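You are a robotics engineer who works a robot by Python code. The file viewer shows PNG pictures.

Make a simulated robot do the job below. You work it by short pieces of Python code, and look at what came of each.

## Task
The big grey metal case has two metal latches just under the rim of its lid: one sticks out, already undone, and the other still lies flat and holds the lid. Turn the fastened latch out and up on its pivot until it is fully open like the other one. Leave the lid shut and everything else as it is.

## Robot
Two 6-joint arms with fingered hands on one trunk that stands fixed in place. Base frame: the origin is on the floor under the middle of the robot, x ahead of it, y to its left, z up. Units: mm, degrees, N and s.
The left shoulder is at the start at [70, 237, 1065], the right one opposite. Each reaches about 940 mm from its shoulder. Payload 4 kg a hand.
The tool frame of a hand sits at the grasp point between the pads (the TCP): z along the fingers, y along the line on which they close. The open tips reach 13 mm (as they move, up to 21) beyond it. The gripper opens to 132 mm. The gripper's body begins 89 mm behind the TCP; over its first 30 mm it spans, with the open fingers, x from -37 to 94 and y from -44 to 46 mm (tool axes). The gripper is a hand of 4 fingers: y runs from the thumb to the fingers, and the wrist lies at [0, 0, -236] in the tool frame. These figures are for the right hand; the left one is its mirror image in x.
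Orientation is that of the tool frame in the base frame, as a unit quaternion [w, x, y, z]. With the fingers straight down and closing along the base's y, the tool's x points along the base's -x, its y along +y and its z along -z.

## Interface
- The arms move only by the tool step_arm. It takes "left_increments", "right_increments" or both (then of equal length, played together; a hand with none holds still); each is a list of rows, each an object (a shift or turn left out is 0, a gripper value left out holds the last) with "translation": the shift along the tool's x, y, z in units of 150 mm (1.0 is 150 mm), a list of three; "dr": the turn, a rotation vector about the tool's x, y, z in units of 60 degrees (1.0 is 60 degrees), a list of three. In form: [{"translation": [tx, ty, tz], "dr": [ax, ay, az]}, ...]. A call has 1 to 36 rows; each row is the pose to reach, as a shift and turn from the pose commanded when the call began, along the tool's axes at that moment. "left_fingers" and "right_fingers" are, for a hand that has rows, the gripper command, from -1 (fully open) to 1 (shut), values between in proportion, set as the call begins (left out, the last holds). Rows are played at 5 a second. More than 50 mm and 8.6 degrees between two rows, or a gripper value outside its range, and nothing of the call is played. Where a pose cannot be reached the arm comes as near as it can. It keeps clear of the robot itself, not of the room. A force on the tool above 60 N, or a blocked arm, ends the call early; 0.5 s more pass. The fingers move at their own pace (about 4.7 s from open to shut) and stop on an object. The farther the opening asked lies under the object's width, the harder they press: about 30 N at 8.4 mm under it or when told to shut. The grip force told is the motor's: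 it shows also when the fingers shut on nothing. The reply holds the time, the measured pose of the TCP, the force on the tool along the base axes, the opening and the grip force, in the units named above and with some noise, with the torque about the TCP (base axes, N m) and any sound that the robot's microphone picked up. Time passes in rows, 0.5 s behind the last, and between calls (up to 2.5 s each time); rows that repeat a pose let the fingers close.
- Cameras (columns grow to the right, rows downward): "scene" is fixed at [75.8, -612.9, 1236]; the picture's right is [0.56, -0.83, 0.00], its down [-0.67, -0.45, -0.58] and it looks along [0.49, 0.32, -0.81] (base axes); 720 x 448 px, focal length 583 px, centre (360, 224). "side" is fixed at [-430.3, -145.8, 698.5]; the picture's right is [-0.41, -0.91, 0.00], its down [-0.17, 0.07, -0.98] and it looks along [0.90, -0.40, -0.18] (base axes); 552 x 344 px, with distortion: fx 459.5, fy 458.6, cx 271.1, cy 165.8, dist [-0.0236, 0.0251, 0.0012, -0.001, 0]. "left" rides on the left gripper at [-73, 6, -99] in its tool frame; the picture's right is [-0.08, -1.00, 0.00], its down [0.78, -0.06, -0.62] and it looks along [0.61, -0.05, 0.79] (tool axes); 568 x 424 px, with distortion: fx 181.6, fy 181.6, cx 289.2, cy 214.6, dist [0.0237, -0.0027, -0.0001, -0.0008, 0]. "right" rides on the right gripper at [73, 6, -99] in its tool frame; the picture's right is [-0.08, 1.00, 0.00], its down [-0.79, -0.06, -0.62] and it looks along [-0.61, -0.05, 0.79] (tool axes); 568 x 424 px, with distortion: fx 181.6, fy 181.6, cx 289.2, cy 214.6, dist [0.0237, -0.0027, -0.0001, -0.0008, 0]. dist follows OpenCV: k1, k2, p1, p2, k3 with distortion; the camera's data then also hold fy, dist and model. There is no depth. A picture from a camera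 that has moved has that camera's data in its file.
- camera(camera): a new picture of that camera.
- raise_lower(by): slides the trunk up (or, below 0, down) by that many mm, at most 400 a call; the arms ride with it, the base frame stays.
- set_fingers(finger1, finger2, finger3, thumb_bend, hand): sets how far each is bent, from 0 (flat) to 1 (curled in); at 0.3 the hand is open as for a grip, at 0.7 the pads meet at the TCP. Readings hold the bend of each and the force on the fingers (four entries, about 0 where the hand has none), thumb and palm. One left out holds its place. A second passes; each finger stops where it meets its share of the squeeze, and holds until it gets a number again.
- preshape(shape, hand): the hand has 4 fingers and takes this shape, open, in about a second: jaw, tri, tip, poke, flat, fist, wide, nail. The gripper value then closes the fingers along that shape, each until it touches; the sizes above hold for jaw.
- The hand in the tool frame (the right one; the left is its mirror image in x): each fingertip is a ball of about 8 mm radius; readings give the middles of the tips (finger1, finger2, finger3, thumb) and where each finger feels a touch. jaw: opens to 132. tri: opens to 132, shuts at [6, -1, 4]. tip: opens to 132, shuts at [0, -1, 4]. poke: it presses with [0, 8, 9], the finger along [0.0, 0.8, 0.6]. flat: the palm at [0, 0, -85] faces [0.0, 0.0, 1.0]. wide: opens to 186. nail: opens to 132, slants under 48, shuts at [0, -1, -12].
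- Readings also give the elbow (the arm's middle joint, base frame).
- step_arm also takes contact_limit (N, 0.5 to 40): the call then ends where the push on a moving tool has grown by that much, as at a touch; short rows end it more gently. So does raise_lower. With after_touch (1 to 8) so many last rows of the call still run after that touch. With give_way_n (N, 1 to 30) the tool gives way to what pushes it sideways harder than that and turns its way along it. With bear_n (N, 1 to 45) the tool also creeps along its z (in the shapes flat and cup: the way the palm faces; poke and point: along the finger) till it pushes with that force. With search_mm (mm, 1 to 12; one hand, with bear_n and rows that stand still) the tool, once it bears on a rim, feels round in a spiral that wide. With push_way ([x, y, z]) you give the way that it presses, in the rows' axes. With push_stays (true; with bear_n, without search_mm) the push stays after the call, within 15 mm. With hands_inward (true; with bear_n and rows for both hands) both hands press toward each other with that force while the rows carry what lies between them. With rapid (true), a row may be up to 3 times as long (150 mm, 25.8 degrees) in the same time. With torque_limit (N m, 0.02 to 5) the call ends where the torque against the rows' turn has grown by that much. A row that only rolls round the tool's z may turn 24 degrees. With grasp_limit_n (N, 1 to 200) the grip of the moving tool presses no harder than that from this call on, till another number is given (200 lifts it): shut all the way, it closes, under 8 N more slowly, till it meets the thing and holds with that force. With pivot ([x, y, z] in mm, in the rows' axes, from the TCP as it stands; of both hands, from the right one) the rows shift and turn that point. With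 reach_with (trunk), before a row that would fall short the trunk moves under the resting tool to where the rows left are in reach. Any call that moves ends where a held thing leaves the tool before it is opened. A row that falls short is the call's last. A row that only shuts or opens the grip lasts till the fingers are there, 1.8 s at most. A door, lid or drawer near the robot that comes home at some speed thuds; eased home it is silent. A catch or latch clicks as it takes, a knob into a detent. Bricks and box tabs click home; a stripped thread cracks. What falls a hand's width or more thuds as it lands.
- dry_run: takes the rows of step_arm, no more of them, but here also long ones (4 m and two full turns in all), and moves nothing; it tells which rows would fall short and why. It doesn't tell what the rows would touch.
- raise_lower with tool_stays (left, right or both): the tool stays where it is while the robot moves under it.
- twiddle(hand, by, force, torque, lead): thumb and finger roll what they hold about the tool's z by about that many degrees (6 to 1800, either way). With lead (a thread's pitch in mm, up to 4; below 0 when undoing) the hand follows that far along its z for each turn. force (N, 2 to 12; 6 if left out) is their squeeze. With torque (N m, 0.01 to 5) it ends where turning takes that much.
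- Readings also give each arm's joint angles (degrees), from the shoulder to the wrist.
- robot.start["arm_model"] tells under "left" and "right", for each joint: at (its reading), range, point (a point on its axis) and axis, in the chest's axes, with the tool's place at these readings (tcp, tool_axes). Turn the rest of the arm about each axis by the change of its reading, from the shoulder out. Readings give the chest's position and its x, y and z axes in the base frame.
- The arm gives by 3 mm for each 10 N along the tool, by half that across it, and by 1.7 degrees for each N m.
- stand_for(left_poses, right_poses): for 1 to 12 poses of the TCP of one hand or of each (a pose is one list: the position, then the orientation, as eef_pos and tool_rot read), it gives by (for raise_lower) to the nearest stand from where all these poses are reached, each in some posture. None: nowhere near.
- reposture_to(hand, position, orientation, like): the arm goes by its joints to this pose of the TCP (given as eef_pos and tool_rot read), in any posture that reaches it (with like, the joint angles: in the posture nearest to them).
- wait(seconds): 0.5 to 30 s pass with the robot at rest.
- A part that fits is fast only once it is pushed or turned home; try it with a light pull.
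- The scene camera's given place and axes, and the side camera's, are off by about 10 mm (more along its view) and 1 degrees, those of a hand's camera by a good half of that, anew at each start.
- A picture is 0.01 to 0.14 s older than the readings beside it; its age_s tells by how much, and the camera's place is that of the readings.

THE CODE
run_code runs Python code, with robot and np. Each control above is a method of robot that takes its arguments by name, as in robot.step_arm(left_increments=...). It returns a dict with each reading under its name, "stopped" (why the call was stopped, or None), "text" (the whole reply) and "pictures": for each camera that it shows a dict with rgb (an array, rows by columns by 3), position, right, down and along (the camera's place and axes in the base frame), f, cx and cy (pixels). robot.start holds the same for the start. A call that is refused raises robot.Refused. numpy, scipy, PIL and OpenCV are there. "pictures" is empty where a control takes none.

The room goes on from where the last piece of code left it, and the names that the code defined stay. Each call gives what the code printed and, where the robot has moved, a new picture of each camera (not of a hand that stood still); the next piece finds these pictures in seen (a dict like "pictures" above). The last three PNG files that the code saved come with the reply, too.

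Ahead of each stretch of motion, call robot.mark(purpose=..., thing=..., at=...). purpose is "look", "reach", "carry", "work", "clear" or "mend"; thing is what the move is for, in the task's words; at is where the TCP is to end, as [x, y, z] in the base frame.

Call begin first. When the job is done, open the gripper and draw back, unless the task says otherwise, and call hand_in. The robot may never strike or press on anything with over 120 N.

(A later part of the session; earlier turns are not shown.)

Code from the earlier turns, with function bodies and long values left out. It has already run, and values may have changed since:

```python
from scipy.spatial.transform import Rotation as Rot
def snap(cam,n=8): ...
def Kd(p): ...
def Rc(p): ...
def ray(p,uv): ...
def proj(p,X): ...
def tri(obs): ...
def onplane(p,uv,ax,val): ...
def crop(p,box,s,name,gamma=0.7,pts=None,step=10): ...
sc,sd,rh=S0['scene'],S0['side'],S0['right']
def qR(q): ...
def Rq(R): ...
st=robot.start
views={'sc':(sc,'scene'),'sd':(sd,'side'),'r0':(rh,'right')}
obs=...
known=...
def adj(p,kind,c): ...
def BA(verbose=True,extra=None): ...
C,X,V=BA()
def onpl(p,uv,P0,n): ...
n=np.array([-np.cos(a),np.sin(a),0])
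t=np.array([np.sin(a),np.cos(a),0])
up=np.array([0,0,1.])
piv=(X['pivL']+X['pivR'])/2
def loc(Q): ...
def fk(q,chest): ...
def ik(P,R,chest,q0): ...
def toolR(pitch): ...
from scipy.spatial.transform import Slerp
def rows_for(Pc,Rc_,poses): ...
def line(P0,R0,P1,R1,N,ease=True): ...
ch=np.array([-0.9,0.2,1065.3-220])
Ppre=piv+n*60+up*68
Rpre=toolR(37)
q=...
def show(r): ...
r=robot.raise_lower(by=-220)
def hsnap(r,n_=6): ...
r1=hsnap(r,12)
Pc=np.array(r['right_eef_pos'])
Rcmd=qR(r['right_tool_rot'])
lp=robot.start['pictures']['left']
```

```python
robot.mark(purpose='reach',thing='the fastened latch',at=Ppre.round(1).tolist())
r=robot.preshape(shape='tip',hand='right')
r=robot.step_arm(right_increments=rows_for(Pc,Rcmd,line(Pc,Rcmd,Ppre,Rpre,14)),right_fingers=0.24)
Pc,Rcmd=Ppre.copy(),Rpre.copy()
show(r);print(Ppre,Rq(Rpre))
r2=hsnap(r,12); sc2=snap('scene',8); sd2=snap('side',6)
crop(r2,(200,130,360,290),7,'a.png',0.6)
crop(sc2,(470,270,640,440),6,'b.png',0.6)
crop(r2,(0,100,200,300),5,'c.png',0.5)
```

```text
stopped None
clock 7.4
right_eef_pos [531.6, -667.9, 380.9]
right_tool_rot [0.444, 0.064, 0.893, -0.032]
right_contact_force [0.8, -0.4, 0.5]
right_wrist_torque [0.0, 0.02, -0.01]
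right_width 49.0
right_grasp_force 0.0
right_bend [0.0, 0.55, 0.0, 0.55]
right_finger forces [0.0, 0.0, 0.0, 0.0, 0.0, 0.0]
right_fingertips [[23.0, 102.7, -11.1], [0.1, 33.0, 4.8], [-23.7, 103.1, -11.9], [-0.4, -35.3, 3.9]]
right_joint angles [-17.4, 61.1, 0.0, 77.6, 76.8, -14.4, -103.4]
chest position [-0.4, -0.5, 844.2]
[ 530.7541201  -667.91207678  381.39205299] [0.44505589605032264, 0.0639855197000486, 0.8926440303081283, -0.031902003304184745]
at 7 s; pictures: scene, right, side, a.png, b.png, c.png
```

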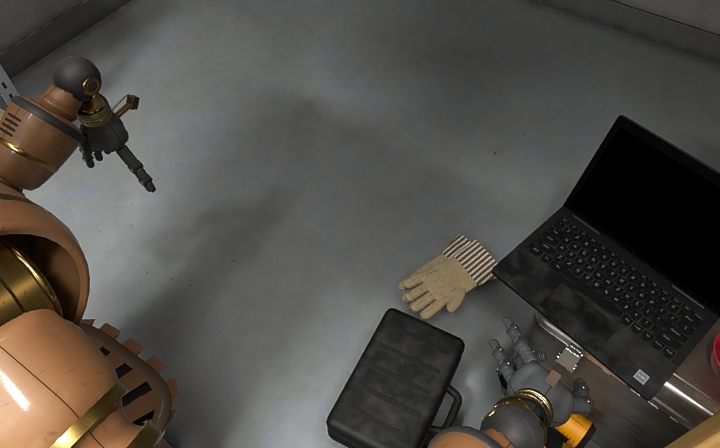

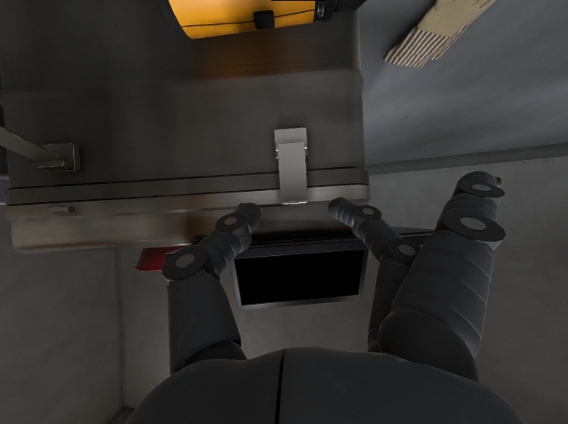

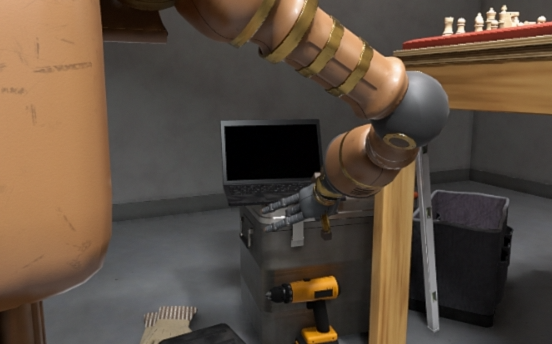

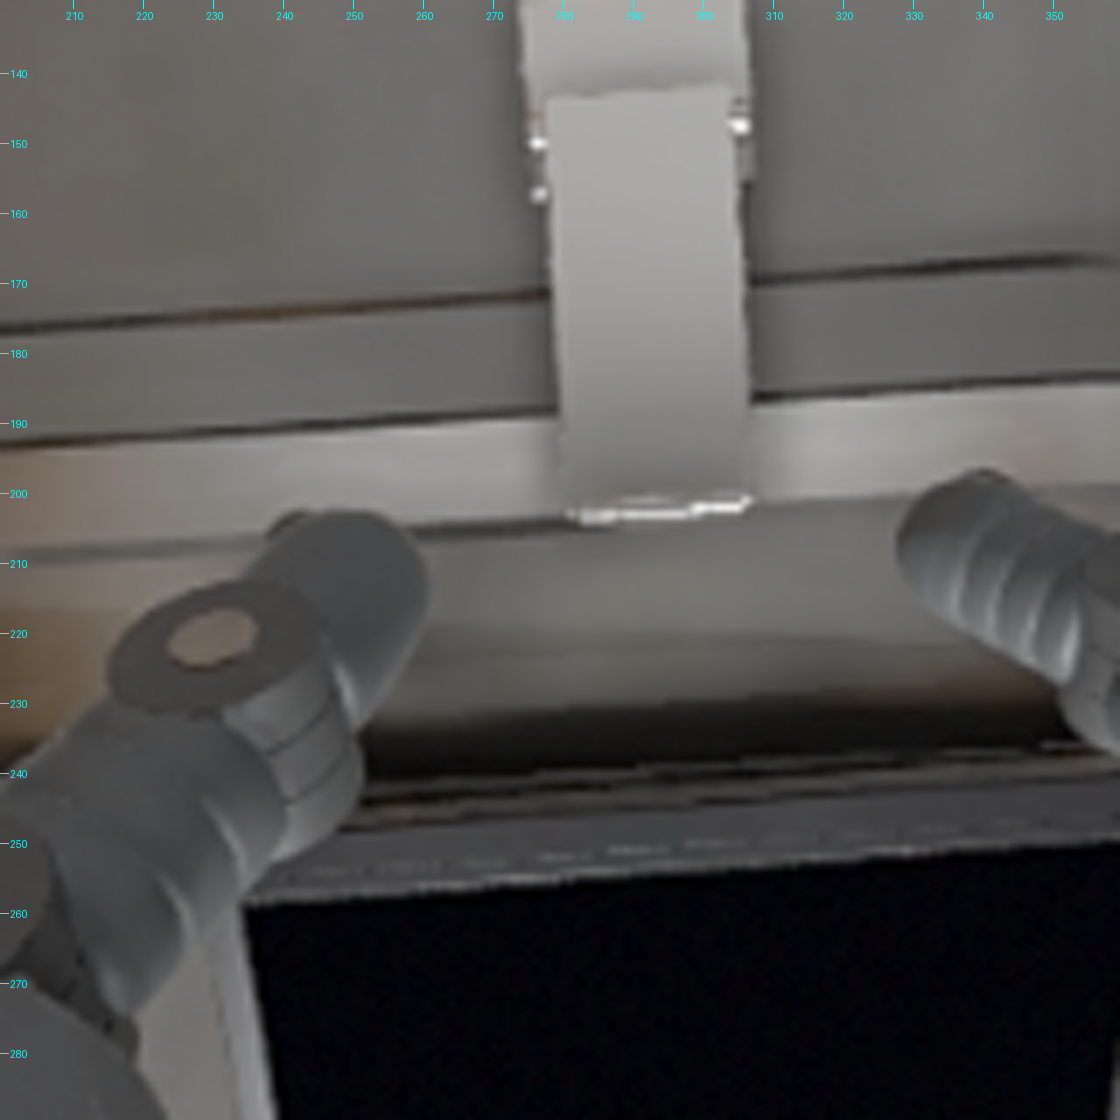

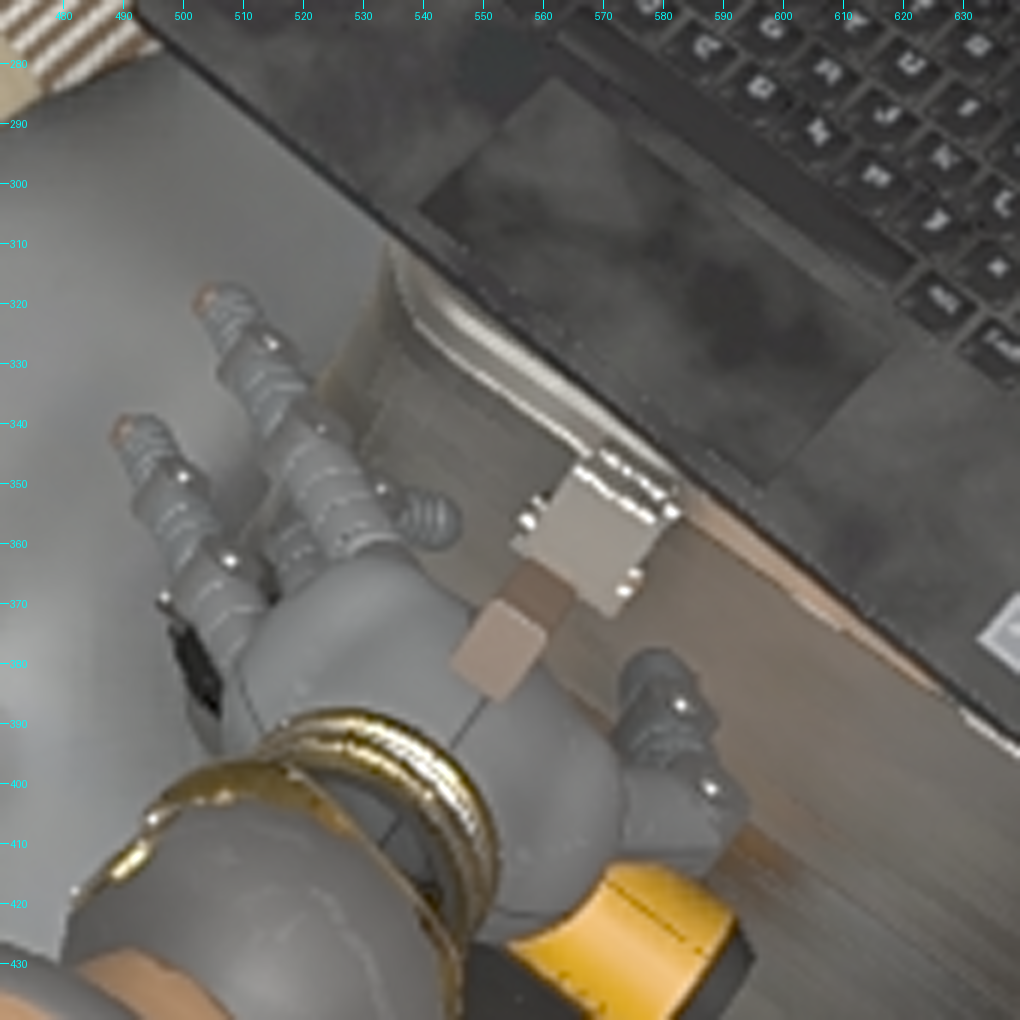

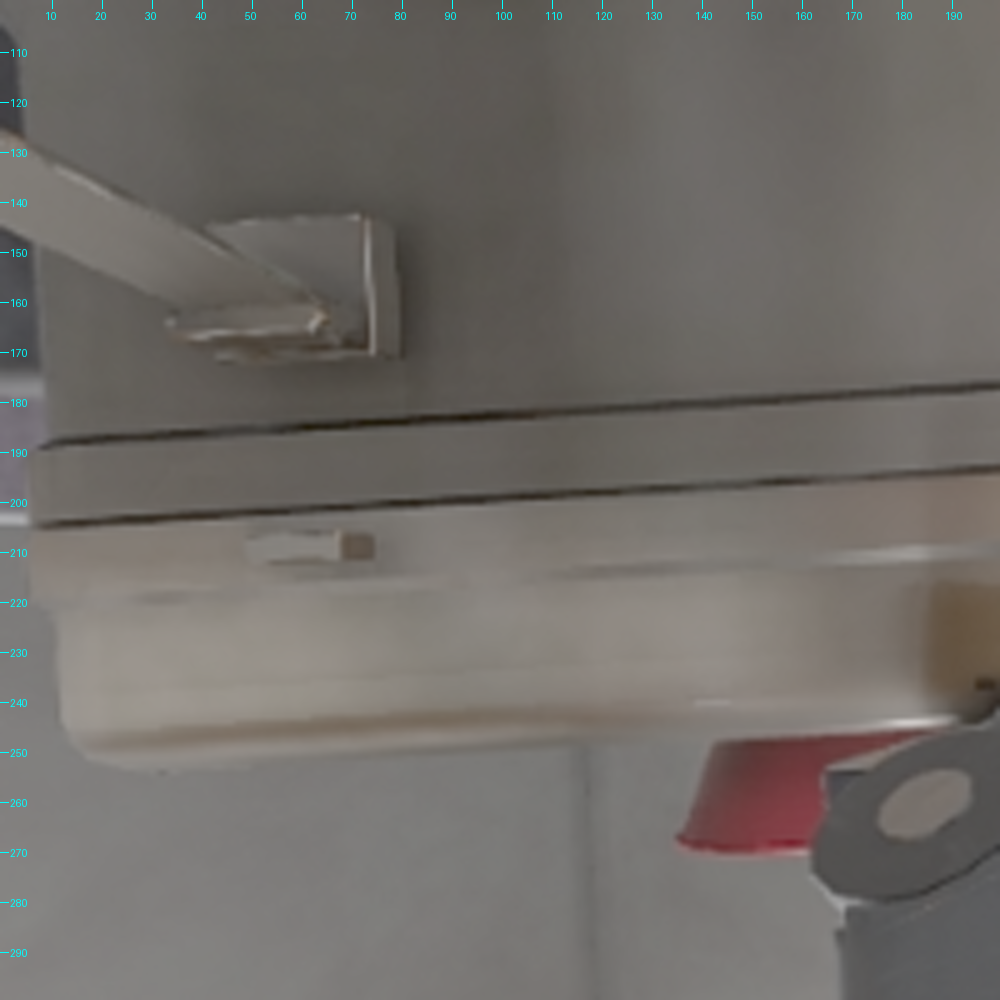

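```python
crop(r2,(255,120,330,215),12,'a.png',0.7,step=5)
crop(r2,(0,118,90,222),11,'b.png',0.55,step=5)
crop(sd2,(250,185,340,255),12,'c.png',0.6,step=5)
```

```text
at 7 s; pictures: a.png, b.png, c.png
```

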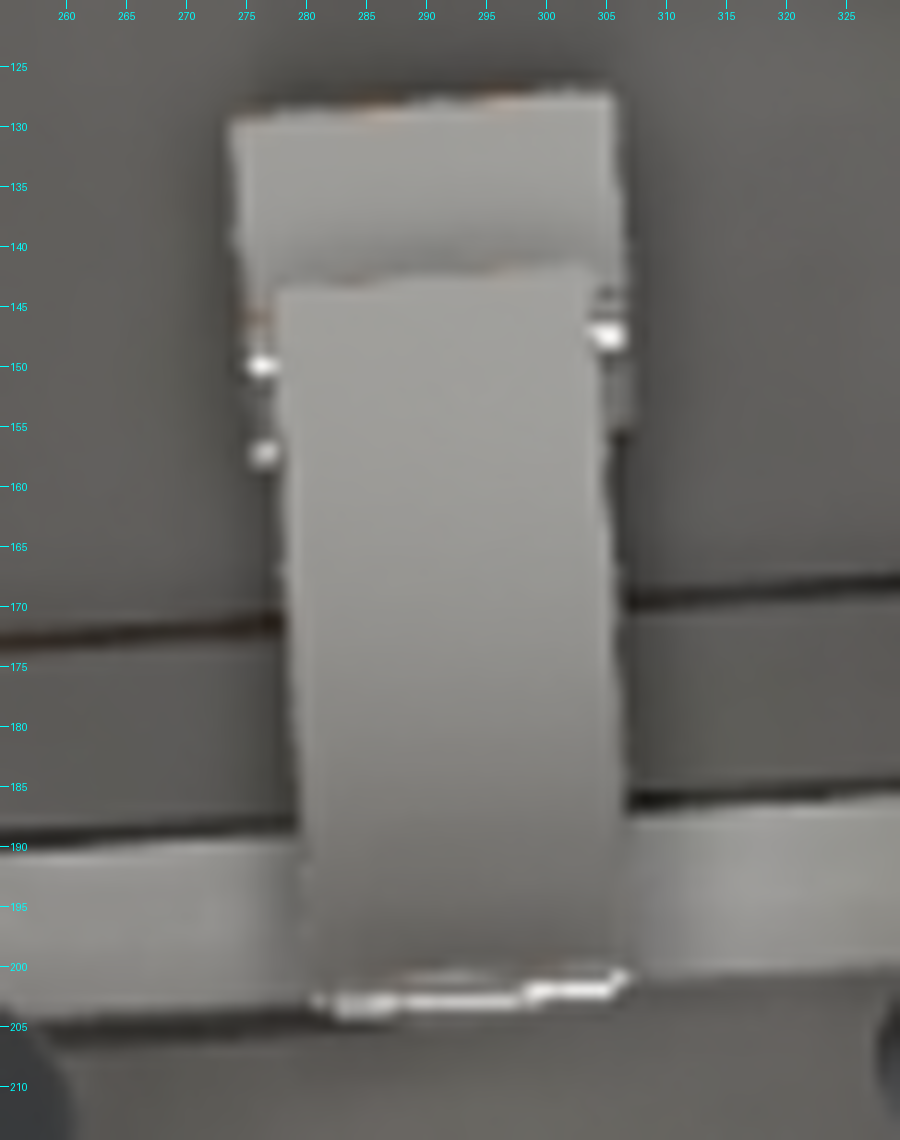

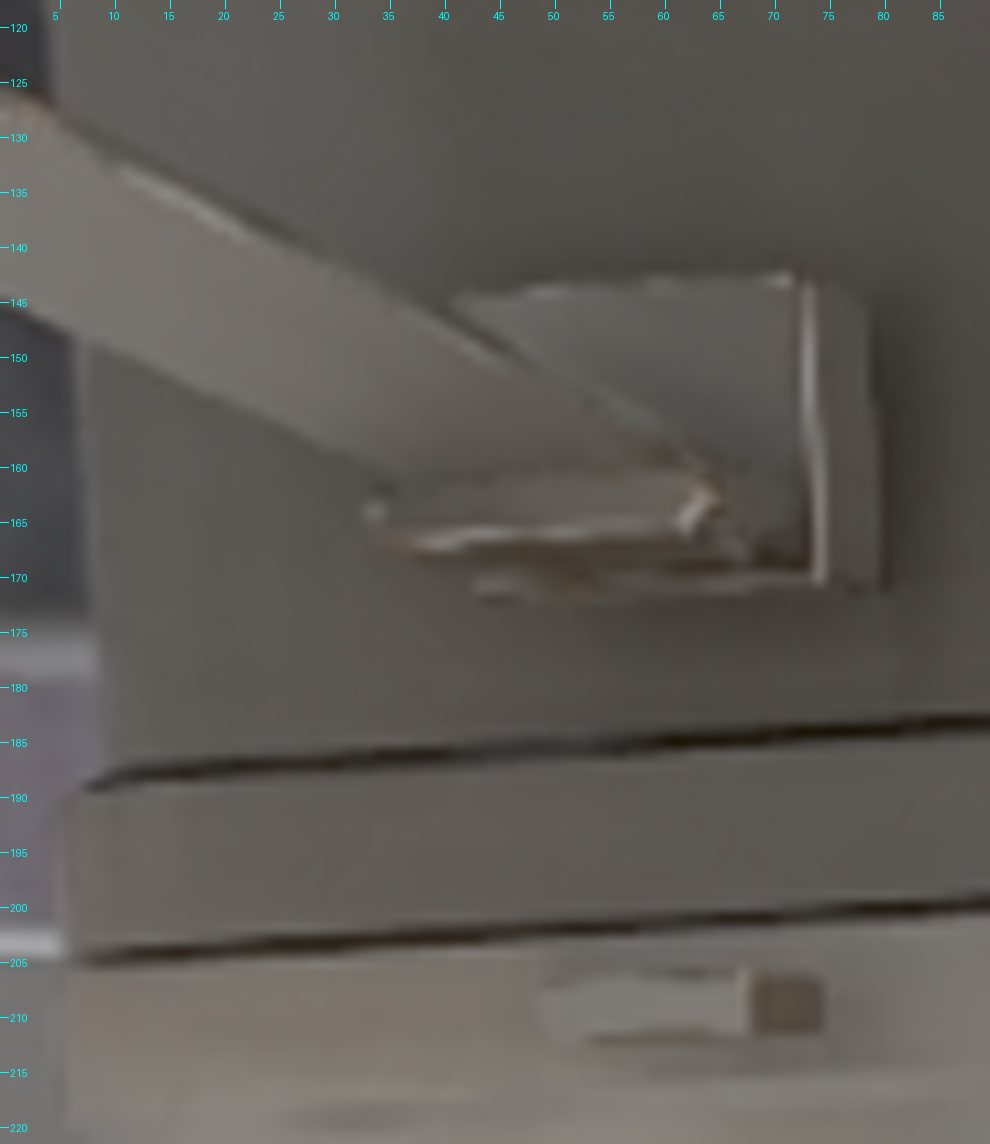

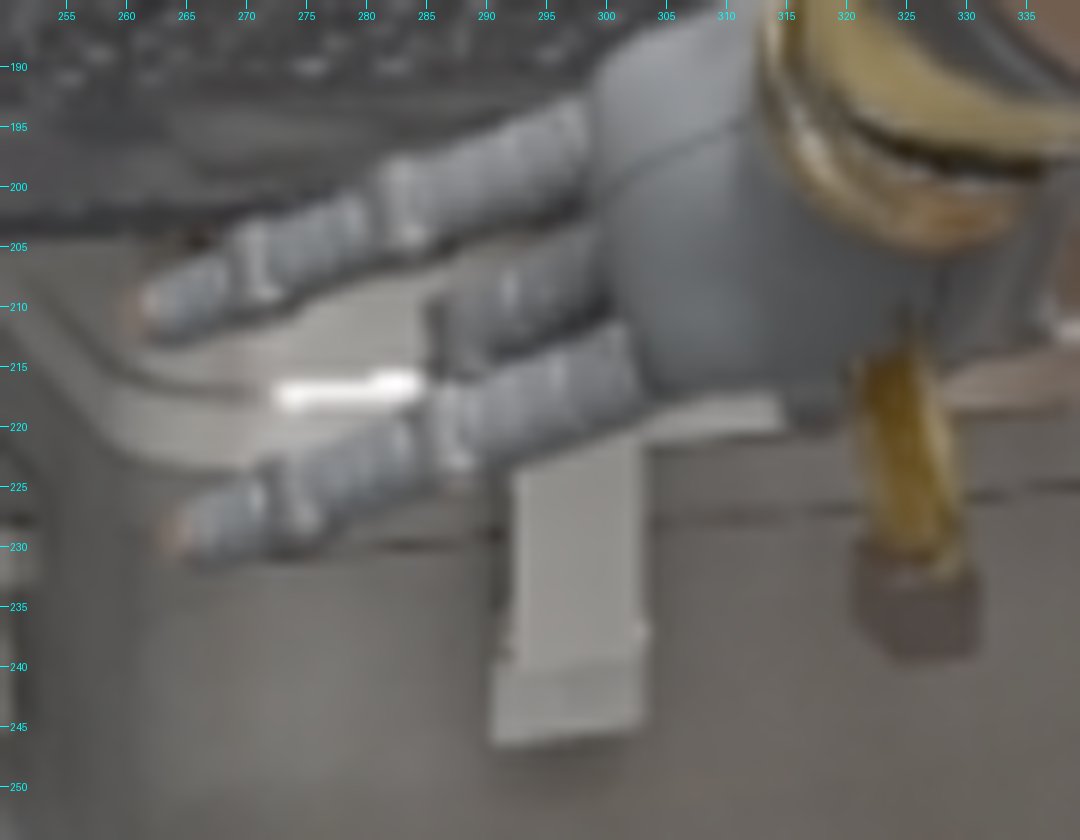

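```python
views['r1']=(r1,'right');views['r2']=(r2,'right')
obs['plBL']['r2']=(305.8,126.9); obs['plBR']['r2']=(273.5,129.2); obs['plBR']['r1']=(151.2,295.3)
obs['levBL']={'r1':(162,303.3),'r2':(303.8,141.3)}
obs['levBR']={'r1':(145.7,303.2),'r2':(277.3,143.3)}
obs['pivL'].update({'r1':(162.5,308),'r2':(306.3,147.4)})
obs['pivR'].update({'r2':(275.3,149.8)})
obs['topL']={'sc':(565,347.7),'r1':(134.8,345.8),'r2':(307,201.5)}
obs['topR']={'sc':(579,357),'r1':(116,346),'r2':(280,203.6)}
obs['hookL']={'sc':(569.5,344.3),'r1':(139,349)}
obs['oplBL']={'r1':(14.3,291.6),'r2':(72.8,142.5),'r0':(115.3,213.2)}
obs['oplBLb']={'r1':(17.5,293.8),'r2':(78.5,144.3)}
obs['opivL']={'r0':(107.5,219.3),'r2':(65,163.5)}
obs['okeep']={'r0':(88.5,230.7),'r2':(67.5,208.8)}
obs['drilltip']['r1']=(230.5,240)
obs['scrBRx']={}; del obs['scrBRx']
ft=np.array(r['right_fingertips'])
for nm,i,o in [('a1',0,{'sc':(493.5,343.5),'sd':(267,228.8)}),('a2',1,{'sc':(541.5,356.5),'r2':(338.5,208.3)}),('a3',2,{'sc':(507,321.5),'sd':(263.8,210)}),('a4',3,{'sc':(579,383),'r2':(248.3,214.5)})]:
    obs[nm]=o;known[nm]=(r2['tp']+r2['tR']@ft[i],[1,1,1])
C,X,V=BA()
for k in X:
    if k[0] in 'ptlho': print(k,loc(X[k]))
```

```text
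[[-7.44  1.69 19.36  0.62 -0.14 -0.09]
 [ 7.52 -1.3   1.48 -0.34 -0.6  -0.27]
 [ 7.14 -4.82 -5.13 -0.03  0.6  -0.5 ]] 21.09648790095865
plBL [ 593.9 -660.9  289.7] [2.  1.  1.4] {'sc': [-0.2, -0.1], 'sd': [-0.0, -0.4], 'r0': [-0.0, 0.1], 'r2': [-0.1, -0.1]}
plBR [ 588.5 -694.3  290. ] [1.8 1.1 1.2] {'sc': [0.1, 0.1], 'sd': [-0.1, -0.1], 'r2': [0.0, -0.0], 'r1': [0.0, -0.1]}
pivL [ 590.6 -661.4  312.6] [1.8 1.  1.1] {'sc': [-0.2, 0.5], 'sd': [-0.5, 0.0], 'r1': [0.3, -0.1], 'r2': [-0.3, 0.3]}
pivR [ 589.7 -694.   311.2] [2.  1.1 1.3] {'sc': [0.1, 0.2], 'sd': [-0.4, -0.0], 'r2': [-0.0, 0.0]}
topL [ 580.  -662.8  369. ] [1.5 0.9 0.9] {'sc': [-0.2, 0.2], 'r1': [0.3, 0.0], 'r2': [-0.3, 0.2]}
topR [ 577.6 -688.6  369. ] [1.6 1.2 0.9] {'sc': [0.5, 0.3], 'r1': [-0.2, 0.1], 'r2': [0.6, -0.3]}
lapFL [ 619.7 -504.   411.9] [2.7 1.3 2.6] {'sc': [-0.3, -0.3], 'sd': [0.8, 0.5], 'r0': [-0.1, 0.3]}
lapFR [ 543.5 -791.8  415.2] [1.7 1.5 1.8] {'sc': [-0.0, 0.0], 'sd': [0.1, -0.1], 'r0': [0.1, 0.0]}
stick [ 570.9 -771.6  418.2] [1.8 1.5 1.9] {'sc': [0.0, -0.2], 'sd': [-0.0, 0.1], 'r0': [-0.1, -0.2]}
drilltip [ 575.7 -580.   175.2] [2.7 1.6 2.9] {'sc': [-0.1, -0.4], 'sd': [0.0, 0.5], 'r0': [0.0, -0.3], 'r1': [-0.6, 0.3]}
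drillsw [ 561.1 -690.1  206.7] [2.5 1.6 2.9] {'sc': [0.2, 0.3], 'sd': [-0.3, -0.3], 'r0': [0.3, -0.2]}
scrTL [ 869.4 -576.2  583.4] [4.3 2.  2.9] {'sc': [0.1, 0.2], 'sd': [-0.3, -0.1]}
scrBL [ 805.7 -561.1  433.5] [3.4 1.6 2.5] {'sc': [0.1, 0.1], 'sd': [0.0, -0.2], 'r0': [0.2, -0.1]}
scrBR [ 731.7 -827.6  436.4] [8.6 6.7 4. ] {'sd': [0.3, -0.2], 'r0': [0.2, -0.1]}
scrTR [ 794.1 -843.9  586.2] [13.7 10.4  2.7] {'sd': [0.0, -0.1], 'r0': [0.0, -0.0]}
lidTR [ 802.5 -858.9  600.2] [13.8 10.8  2.4] {'sd': [0.0, -0.0], 'r0': [0.0, -0.0]}
lidTL [ 878.2 -569.9  599.2] [4.5 2.1 2.9] {'sc': [-0.1, -0.2], 'sd': [0.4, 0.2]}
glove [ 942.1 -331.4    6.1] [5.9 2.9 5.1] {'sc': [-0.0, -0.0], 'sd': [0.4, 0.0], 'r0': [0.9, 0.2]}
thumb [ 373.8 -505.1  575.5] [1.3 1.1 1.2] {'sd': [0.1, -0.2], 'sc': [-0.0, 0.1]}
f1 [ 350.6 -355.8  574.3] [1.5 1.2 1.3] {'sd': [0.1, -0.2]}
levBL [ 585.  -662.9  307.9] [2.5 1.1 1.2] {'r1': [-0.0, 0.2], 'r2': [0.0, -0.1]}
levBR [ 582.7 -689.7  307.4] [2.7 1.4 1.3] {'r1': [-0.0, 0.1], 'r2': [0.0, -0.1]}
hookL [ 592.5 -665.7  368.4] [2.  1.3 1.3] {'sc': [-0.1, -1.3], 'r1': [-0.5, -0.5]}
oplBL [ 557.2 -908.3  290.9] [3.2 5.3 1.9] {'r1': [0.3, 1.1], 'r2': [-0.5, -0.0], 'r0': [0.5, 0.2]}
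oplBLb [ 556.2 -898.6  294.2] [16.3 27.   9.1] {'r1': [-0.1, 0.1], 'r2': [0.1, -0.2]}
opivL [ 551.5 -909.7  314.8] [ 6.1 10.5  2.9] {'r0': [-1.0, -2.0], 'r2': [0.3, -0.0]}
okeep [ 553.8 -914.9  361.8] [2.  3.3 1.1] {'r0': [0.0, 0.0], 'r2': [-0.0, 0.0]}
a1 [ 523.5 -563.   369.3] [0.9 0.8 0.9] {'sc': [0.2, -0.2], 'sd': [-0.1, 0.2]}
a2 [ 540.1 -636.3  377.9] [0.9 0.8 0.7] {'sc': [-0.4, -0.1], 'r2': [-0.0, 0.0]}
a3 [ 550.7 -566.5  407. ] [0.9 0.8 0.9] {'sc': [0.4, -0.2], 'sd': [-0.2, 0.4]}
a4 [ 530.3 -703.   378.9] [1.  0.8 0.7] {'sc': [0.0, 0.5], 'r2': [0.0, 0.1]}
plBL [ -1.5  16.  -23.7]
plBR [ -0.9 -17.9 -23.4]
pivL [ 1.7 15.  -0.8]
pivR [ -2.  -17.4  -2.1]
topL [12.  12.1 55.6]
topR [ 10.7 -13.8  55.7]
lapFL [ -4.6 174.9  98.5]
lapFR [  29.7 -120.8  101.9]
lidTR [-236.2 -150.3  286.8]
lidTL [-269.9  146.5  285.8]
thumb [238.5 138.7 262.1]
levBL [ 7.1 12.7 -5.5]
levBR [  5.4 -14.2  -6. ]
hookL [-0.8 11.  55. ]
oplBL [  -0.5 -234.2  -22.5]
oplBLb [   2.  -224.7  -19.2]
opivL [   5.  -236.4    1.4]
okeep [   2.  -241.1   48.4]
at 7 s; pictures: none, as the robot has not moved
```

```python
d=X['lapFL']-X['lapFR'];d[2]=0;d/=np.linalg.norm(d);nl=np.cross(up,d)
for v,uvs in [('r2',[(290,238.5),(290,241),(290,245.5),(345,236),(345,240.5)]),('r1',[(100,384),(100,394),(150,383)]),('sd',[(240,205),(270,204),(300,202.7)])]:
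    print(v,[loc(onpl(V[v],uv,X['lapFL'],nl)).tolist() for uv in uvs])
# rim lines: intersect planes of two views
def lineplane(p,u1,u2):
    o,a_=ray(p,u1);_,b_=ray(p,u2);m=np.cross(a_,b_);return o,m/np.linalg.norm(m)
o,m=lineplane(V['r2'],(60,201.2),(328,185))
print('seam',[loc(onpl(V['r1'],uv,o,m)).tolist() for uv in [(20,335.3),(110,336),(160,336.5)]])
print('seam',[loc(onpl(V['r0'],uv,o,m)).tolist() for uv in [(75,229),(105,230.6)]])
o,m=lineplane(V['r2'],(60,217),(320,200.7))
print('rimtop',[loc(onpl(V['sc'],uv,o,m)).tolist() for uv in [(541,325.5),(567,345),(652,405),(675,419.5)]])
# open lever's near edge
for tt in (-236,-238):
    E=[loc(onpl(V['r2'],uv,piv+t*tt,t)) for uv in [(11,133),(21,138.6),(43,149.5),(56,155.7)]]
    print(np.array(E), np.degrees(np.arctan2(*(E[0]-E[-1])[[0,2]])))
    E=[loc(onpl(V['r0'],uv,piv+t*tt,t)) for uv in [(103.2,198),(107,215)]]
    print(np.array(E), np.degrees(np.arctan2(*(E[0]-E[-1])[[0,2]])))
```

```text
r2 [[16.4, -6.1, 90.3], [16.4, -6.2, 92.7], [16.4, -6.5, 97.1], [10.1, 47.8, 91.3], [10.1, 47.6, 95.8]]
r1 [[15.7, -0.4, 95.0], [15.0, 6.0, 103.4], [9.5, 53.4, 93.3]]
sd [[-1.6, 148.3, 96.0], [7.1, 73.8, 95.4], [15.9, -2.5, 95.6]]
seam [[-2.6, -161.4, 39.0], [-5.2, -42.0, 38.2], [-6.9, 28.9, 37.8]]
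seam [[-3.8, -281.4, 39.1], [-4.6, -216.3, 38.8]]
rimtop [[2.4, 62.3, 54.5], [4.9, 12.1, 55.0], [6.6, -135.2, 56.1], [4.5, -170.8, 56.3]]
[[  40.  -236.   -14.5]
 [  34.6 -236.   -12.1]
 [  21.2 -236.    -7.3]
 [  12.2 -236.    -4.4]] 109.96655661493303
[[  50.2 -236.   -18.5]
 [   9.4 -236.    -2.7]] 111.16913877435742
[[  38.7 -238.   -15.2]
 [  33.3 -238.   -12.7]
 [  19.8 -238.    -7.9]
 [  10.7 -238.    -5. ]] 110.01595960288267
[[  49.  -238.   -20.2]
 [   7.9 -238.    -4.4]] 111.02816881459427
at 7 s; pictures: none, as the robot has not moved
```

```python
def L2B(a_,b_,c_): return piv+n*a_+t*b_+up*c_
ball=np.array([0,-0.5,4.4])
Rg=Rot.from_rotvec(n*np.radians(2)).as_matrix()@toolR(35)
Pg=L2B(7.0,-0.8,51.5)-Rg@ball
f3=[Pg+Rg@(np.array([-23.7,103,-12])+s*np.array([0,-.68,-.73])) for s in (0,10,20,30,45)]
e0=X['lapFL'].copy();e0[2]=piv[2]+93
clear=[float(np.linalg.norm(np.cross(f-e0,d))) for f in f3]
print([loc(f).tolist() for f in f3],np.round(clear,1))
assert min(clear)>15
robot.mark(purpose='reach',thing='the fastened latch',at=Pg.round(1).tolist())
r=robot.step_arm(right_increments=rows_for(Pc,Rcmd,line(Pc,Rcmd,Pg,Rg,11,ease=False)),right_fingers=1-2*41/132,contact_limit=4)
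show(r);print(Pg)
if not r['stopped']: Pc,Rcmd=Pg.copy(),Rg.copy()
def tips(r):
    p=np.array(r['right_eef_pos']);R=qR(r['right_tool_rot'])
    return [loc(p+R@np.array(f)).tolist() for f in r['right_fingertips']]
print(tips(r))
r3=hsnap(r,8); sc3=snap('scene',6)
crop(r3,(220,80,380,250),7,'a.png',0.7)
crop(sc3,(500,270,640,410),7,'b.png',0.6)
```

```text
[[6.8, 103.6, 76.7], [12.8, 97.0, 81.1], [18.8, 90.3, 85.5], [24.8, 83.7, 90.0], [33.7, 73.7, 96.6]] [16.6 14.5 15.5 19.  26.7]
Traceback (most recent call last):
  File "code15", line 10, in <module>
    assert min(clear)>15
           ^^^^^^^^^^^^^
AssertionError
at 7 s; pictures: none, as the robot has not moved
```

```python
robot.mark(purpose='reach',thing='the fastened latch',at=Pg.round(1).tolist())
r=robot.step_arm(right_increments=rows_for(Pc,Rcmd,line(Pc,Rcmd,Pg,Rg,11,ease=False)),right_fingers=1-2*41/132,contact_limit=4)
show(r);print(Pg)
if not r['stopped']: Pc,Rcmd=Pg.copy(),Rg.copy()
def tips(r):
    p=np.array(r['right_eef_pos']);R=qR(r['right_tool_rot'])
    return [loc(p+R@np.array(f)).tolist() for f in r['right_fingertips']]
print(tips(r))
r3=hsnap(r,8); sc3=snap('scene',6)
crop(r3,(220,80,380,250),7,'a.png',0.7)
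crop(sc3,(500,270,640,410),7,'b.png',0.6)
```

```text
stopped None
clock 10.1
right_eef_pos [579.6, -674.6, 366.6]
right_tool_rot [0.461, 0.053, 0.884, -0.047]
right_contact_force [0.1, 0.7, 0.5]
right_wrist_torque [-0.01, 0.01, 0.01]
right_width 41.9
right_grasp_force 0.0
right_bend [0.04, 0.58, 0.04, 0.57]
right_finger forces [0.1, 0.1, 0.1, 0.1, 0.0, 0.1]
right_fingertips [[23.1, 99.7, -8.9], [-0.6, 29.3, 4.7], [-22.9, 99.1, -9.2], [0.0, -31.0, 2.7]]
right_joint angles [-2.6, 51.1, 0.0, 66.8, 77.2, -19.8, -119.4]
chest position [-0.5, -0.4, 844.2]
[ 579.61457078 -675.16739492  367.39680217]
[[31.7, 99.4, 35.9], [6.7, 29.6, 50.0], [5.7, 100.2, 73.9], [8.3, -30.7, 52.7]]
at 10 s; pictures: scene, right, side, a.png, b.png
```

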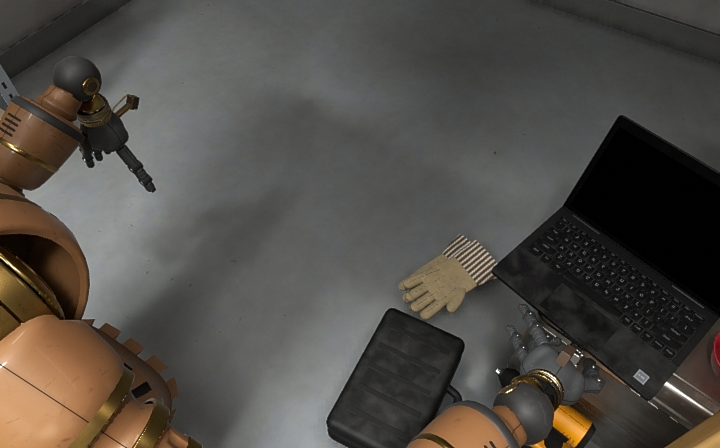

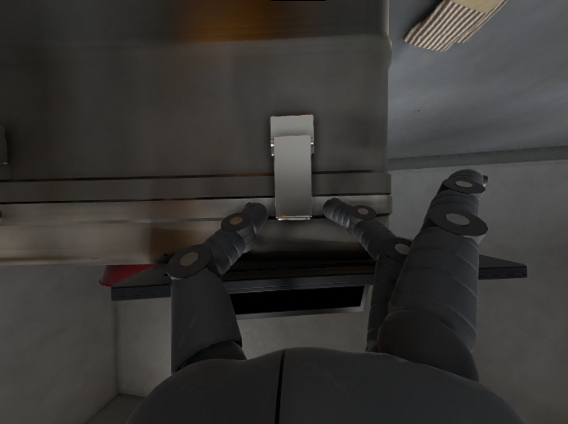

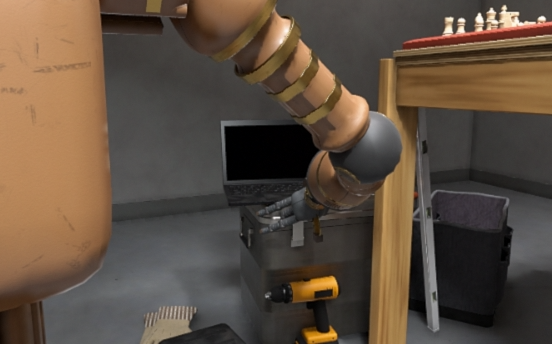

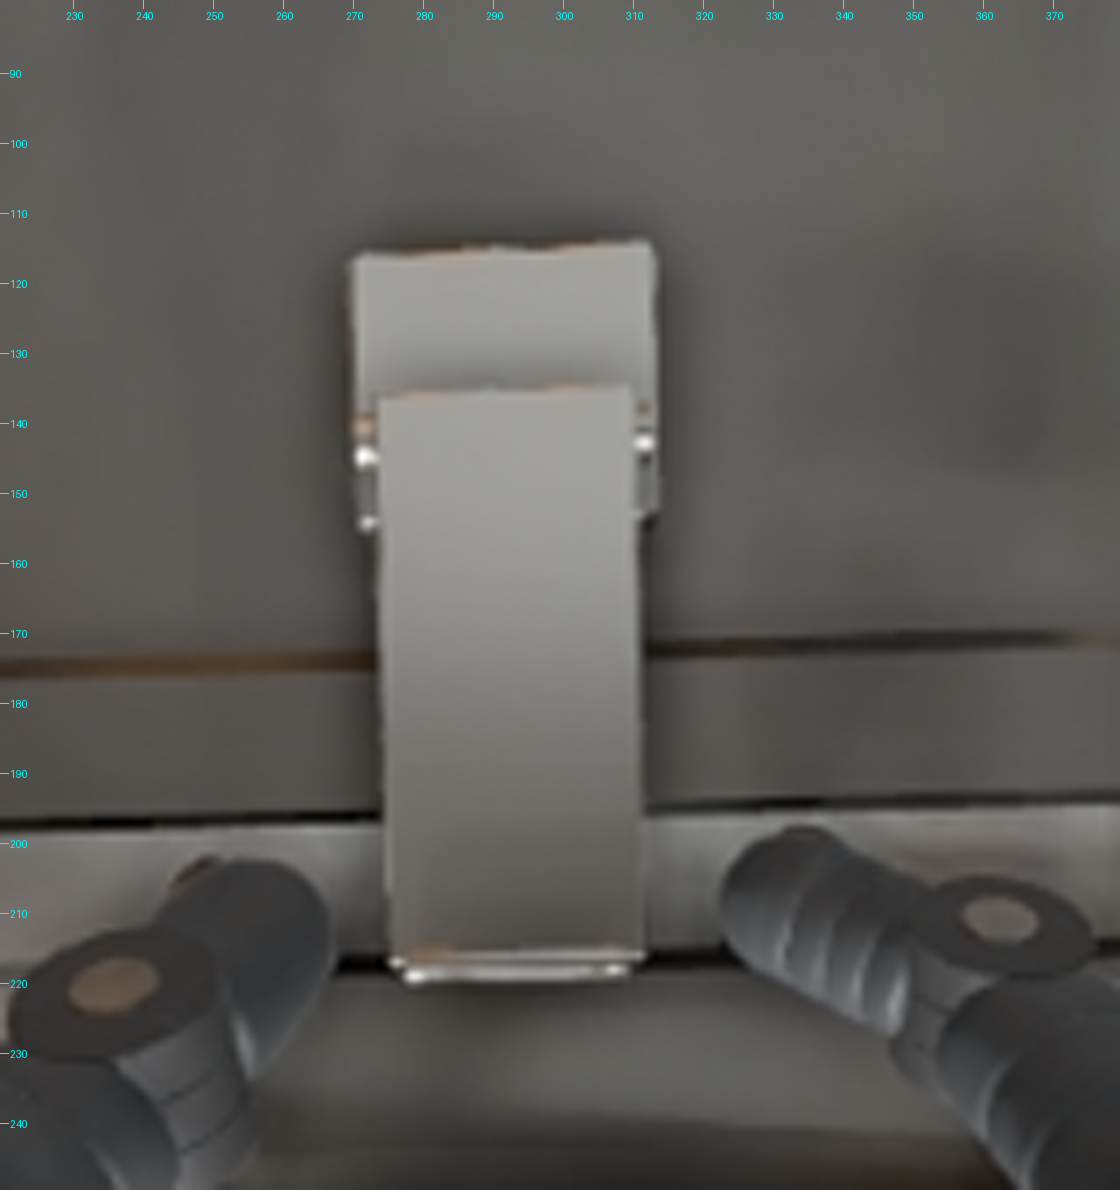

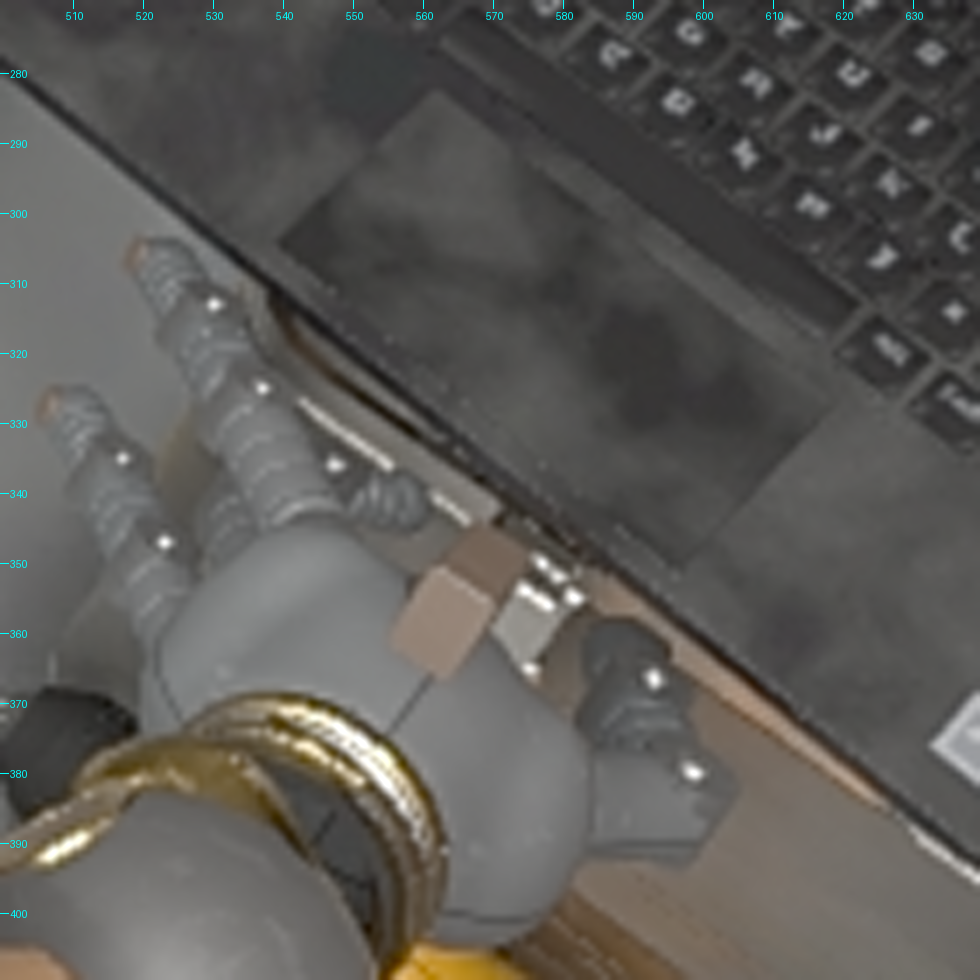

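```python
views['r3']=(r3,'right')
for k,uv in {'plBL':(313,113.8),'plBR':(269.6,116),'levBL':(310.2,134.2),'levBR':(273.2,136),'topL':(312,217.2),'topR':(275,218.7),'pivL':(313.3,142.7),'pivR':(270,144.7)}.items(): obs[k]['r3']=uv
ft=np.array(r['right_fingertips'])
for nm,i,o in [('b1',0,{'sc':(510,329.3)}),('b2',1,{'sc':(556.3,340.8),'r3':(333.3,209)}),('b3',2,{'sc':(523,308)}),('b4',3,{'sc':(588.2,363.3),'r3':(254.7,214.3)})]:
    obs[nm]=o;known[nm]=(r3['tp']+r3['tR']@ft[i],[1,1,1])
C,X,V=BA(False);print(C.round(2))
for k in X:
    if k[0] in 'ptlhob': print(k,loc(X[k]),{v:(proj(V[v],X[k])[0]-uv).round(1).tolist() for v,uv in obs[k].items()})
```

```text
[[-9.580e+00  2.180e+00  1.913e+01  5.800e-01 -2.700e-01 -9.000e-02]
 [ 6.500e+00 -9.800e-01 -1.800e-01 -3.600e-01 -7.300e-01 -2.700e-01]
 [ 7.570e+00 -4.550e+00 -4.570e+00  1.000e-02  4.100e-01 -4.900e-01]]
plBL [ -2.3  15.7 -23.4] {'sc': [-0.0, -0.2], 'sd': [-0.0, -0.3], 'r0': [-0.1, -0.0], 'r2': [-0.5, 0.3], 'r3': [0.3, -0.4]}
plBR [ -1.4 -17.9 -22.7] {'sc': [0.1, 0.1], 'sd': [-0.2, -0.2], 'r2': [-0.1, 0.7], 'r1': [-0.0, 0.1], 'r3': [0.1, -0.6]}
pivL [ 1.5 15.1 -0.3] {'sc': [-0.3, 0.4], 'sd': [-0.5, 0.1], 'r1': [0.4, -0.1], 'r2': [-0.3, 0.8], 'r3': [-0.1, -0.1]}
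pivR [ -2.  -17.8  -1.2] {'sc': [0.2, 0.4], 'sd': [-0.2, -0.1], 'r2': [-0.6, 0.8], 'r3': [0.7, -0.5]}
topL [11.8 12.4 55.8] {'sc': [-0.4, 0.1], 'r1': [0.7, -0.2], 'r2': [-0.1, 0.5], 'r3': [-0.3, 0.1]}
topR [ 10.6 -14.1  56.1] {'sc': [0.5, 0.4], 'r1': [-0.4, 0.1], 'r2': [0.2, 0.3], 'r3': [0.4, -0.5]}
lapFL [ -4.8 175.   99.1] {'sc': [-0.3, -0.3], 'sd': [0.8, 0.4], 'r0': [-0.1, 0.2]}
lapFR [  29.3 -120.9  102.2] {'sc': [0.0, -0.1], 'sd': [0.0, -0.0], 'r0': [-0.0, -0.1]}
lidTR [-237.2 -150.9  288. ] {'sd': [0.0, -0.1], 'r0': [0.0, -0.0]}
lidTL [-269.8  146.6  287. ] {'sc': [-0.1, -0.2], 'sd': [0.4, 0.2]}
thumb [238.8 138.8 262.1] {'sd': [0.1, -0.1], 'sc': [0.0, 0.1]}
levBL [ 6.4 12.6 -5.1] {'r1': [-0.0, 0.3], 'r2': [-0.2, 0.5], 'r3': [0.2, -0.5]}
levBR [  4.4 -14.6  -5.6] {'r1': [-0.1, 0.3], 'r2': [-0.5, 0.7], 'r3': [0.4, -0.7]}
hookL [-1.1 10.9 55.4] {'sc': [-0.1, -1.3], 'r1': [-0.5, -0.5]}
oplBL [  -1.5 -235.1  -22.6] {'r1': [0.7, 0.9], 'r2': [-0.6, 0.1], 'r0': [0.3, 0.1]}
oplBLb [   2.8 -223.2  -18.4] {'r1': [0.1, -0.1], 'r2': [-0.1, 0.1]}
opivL [   4.1 -237.     1.2] {'r0': [-1.1, -2.1], 'r2': [0.3, -0.0]}
okeep [   1.1 -242.    48.3] {'r0': [-0.1, -0.1], 'r2': [0.0, -0.0]}
b1 [31.8 99.4 35.9] {'sc': [0.0, -0.1]}
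b2 [ 6.6 29.  50.2] {'sc': [0.0, 0.0], 'r3': [0.2, -0.1]}
b3 [  5.6 100.2  73.9] {'sc': [-0.1, 0.1]}
b4 [  8.4 -29.8  53. ] {'sc': [0.3, 0.1], 'r3': [-0.1, -0.1]}
at 10 s; pictures: none, as the robot has not moved
```

```python
Pg2=L2B(6.3,-1.2,52.0)-Rg@ball
robot.mark(purpose='reach',thing='the fastened latch',at=Pg2.round(1).tolist())
r=robot.step_arm(right_increments=rows_for(Pc,Rcmd,[(Pg2,Rg)]*4),right_fingers=1,grasp_limit_n=15)
Pc=Pg2.copy()
print('\n'.join(l for l in r['text'].split('\n') if not l.startswith('left')));print(tips(r))
r4=hsnap(r,6); sc4=snap('scene',6)
crop(r4,(220,80,380,250),7,'a.png',0.7)
crop(sc4,(500,270,640,410),7,'b.png',0.6)
```

```text
clock: 12.1
right_eef_pos: [577.9, -674.3, 366.6]
right_tool_rot: [0.46, 0.053, 0.885, -0.047]
right_contact_force: [-8.0, 1.8, -0.4]
right_mean force: [-7.73, 1.89, 0.19]
right_wrist_torque: [0.06, 0.02, 0.1]
right_width: 24.4
right_grasp_force: 15.3
right_shape: tip
right_bend: [0.14, 0.66, 0.14, 0.63]
right_finger forces: [0.1, 15.0, 0.1, 0.1, 12.2, 0.0]
right_fingertips: [[22.9, 88.9, -0.4], [-0.1, 15.9, 2.7], [-22.9, 89.5, -0.7], [-0.5, -19.4, 2.2]]
right_touch: [-, [-2.1, 12.4, 7.6], -, [-1.6, -12.8, 3.3]]
right_joint angles: [-2.8, 51.3, 0.0, 66.8, 77.9, -20.1, -119.9]
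right_elbow: [91.1, -518.3, 617.3]
right joints allow a turn about the tool's z of: [290.0, -50.0]
trunk travel left (down, up): [-327.0, 613.0]
chest position: [-0.7, -0.5, 844.2]
chest axes: [[1.0, 0.0, -0.0001], [0.0, 1.0, 0.0003], [0.0001, -0.0003, 1.0]]
[[26.4, 88.5, 31.6], [10.2, 16.3, 51.2], [0.4, 90.6, 69.3], [10.2, -19.0, 53.0]]
at 12 s; pictures: scene, right, side, a.png, b.png
```

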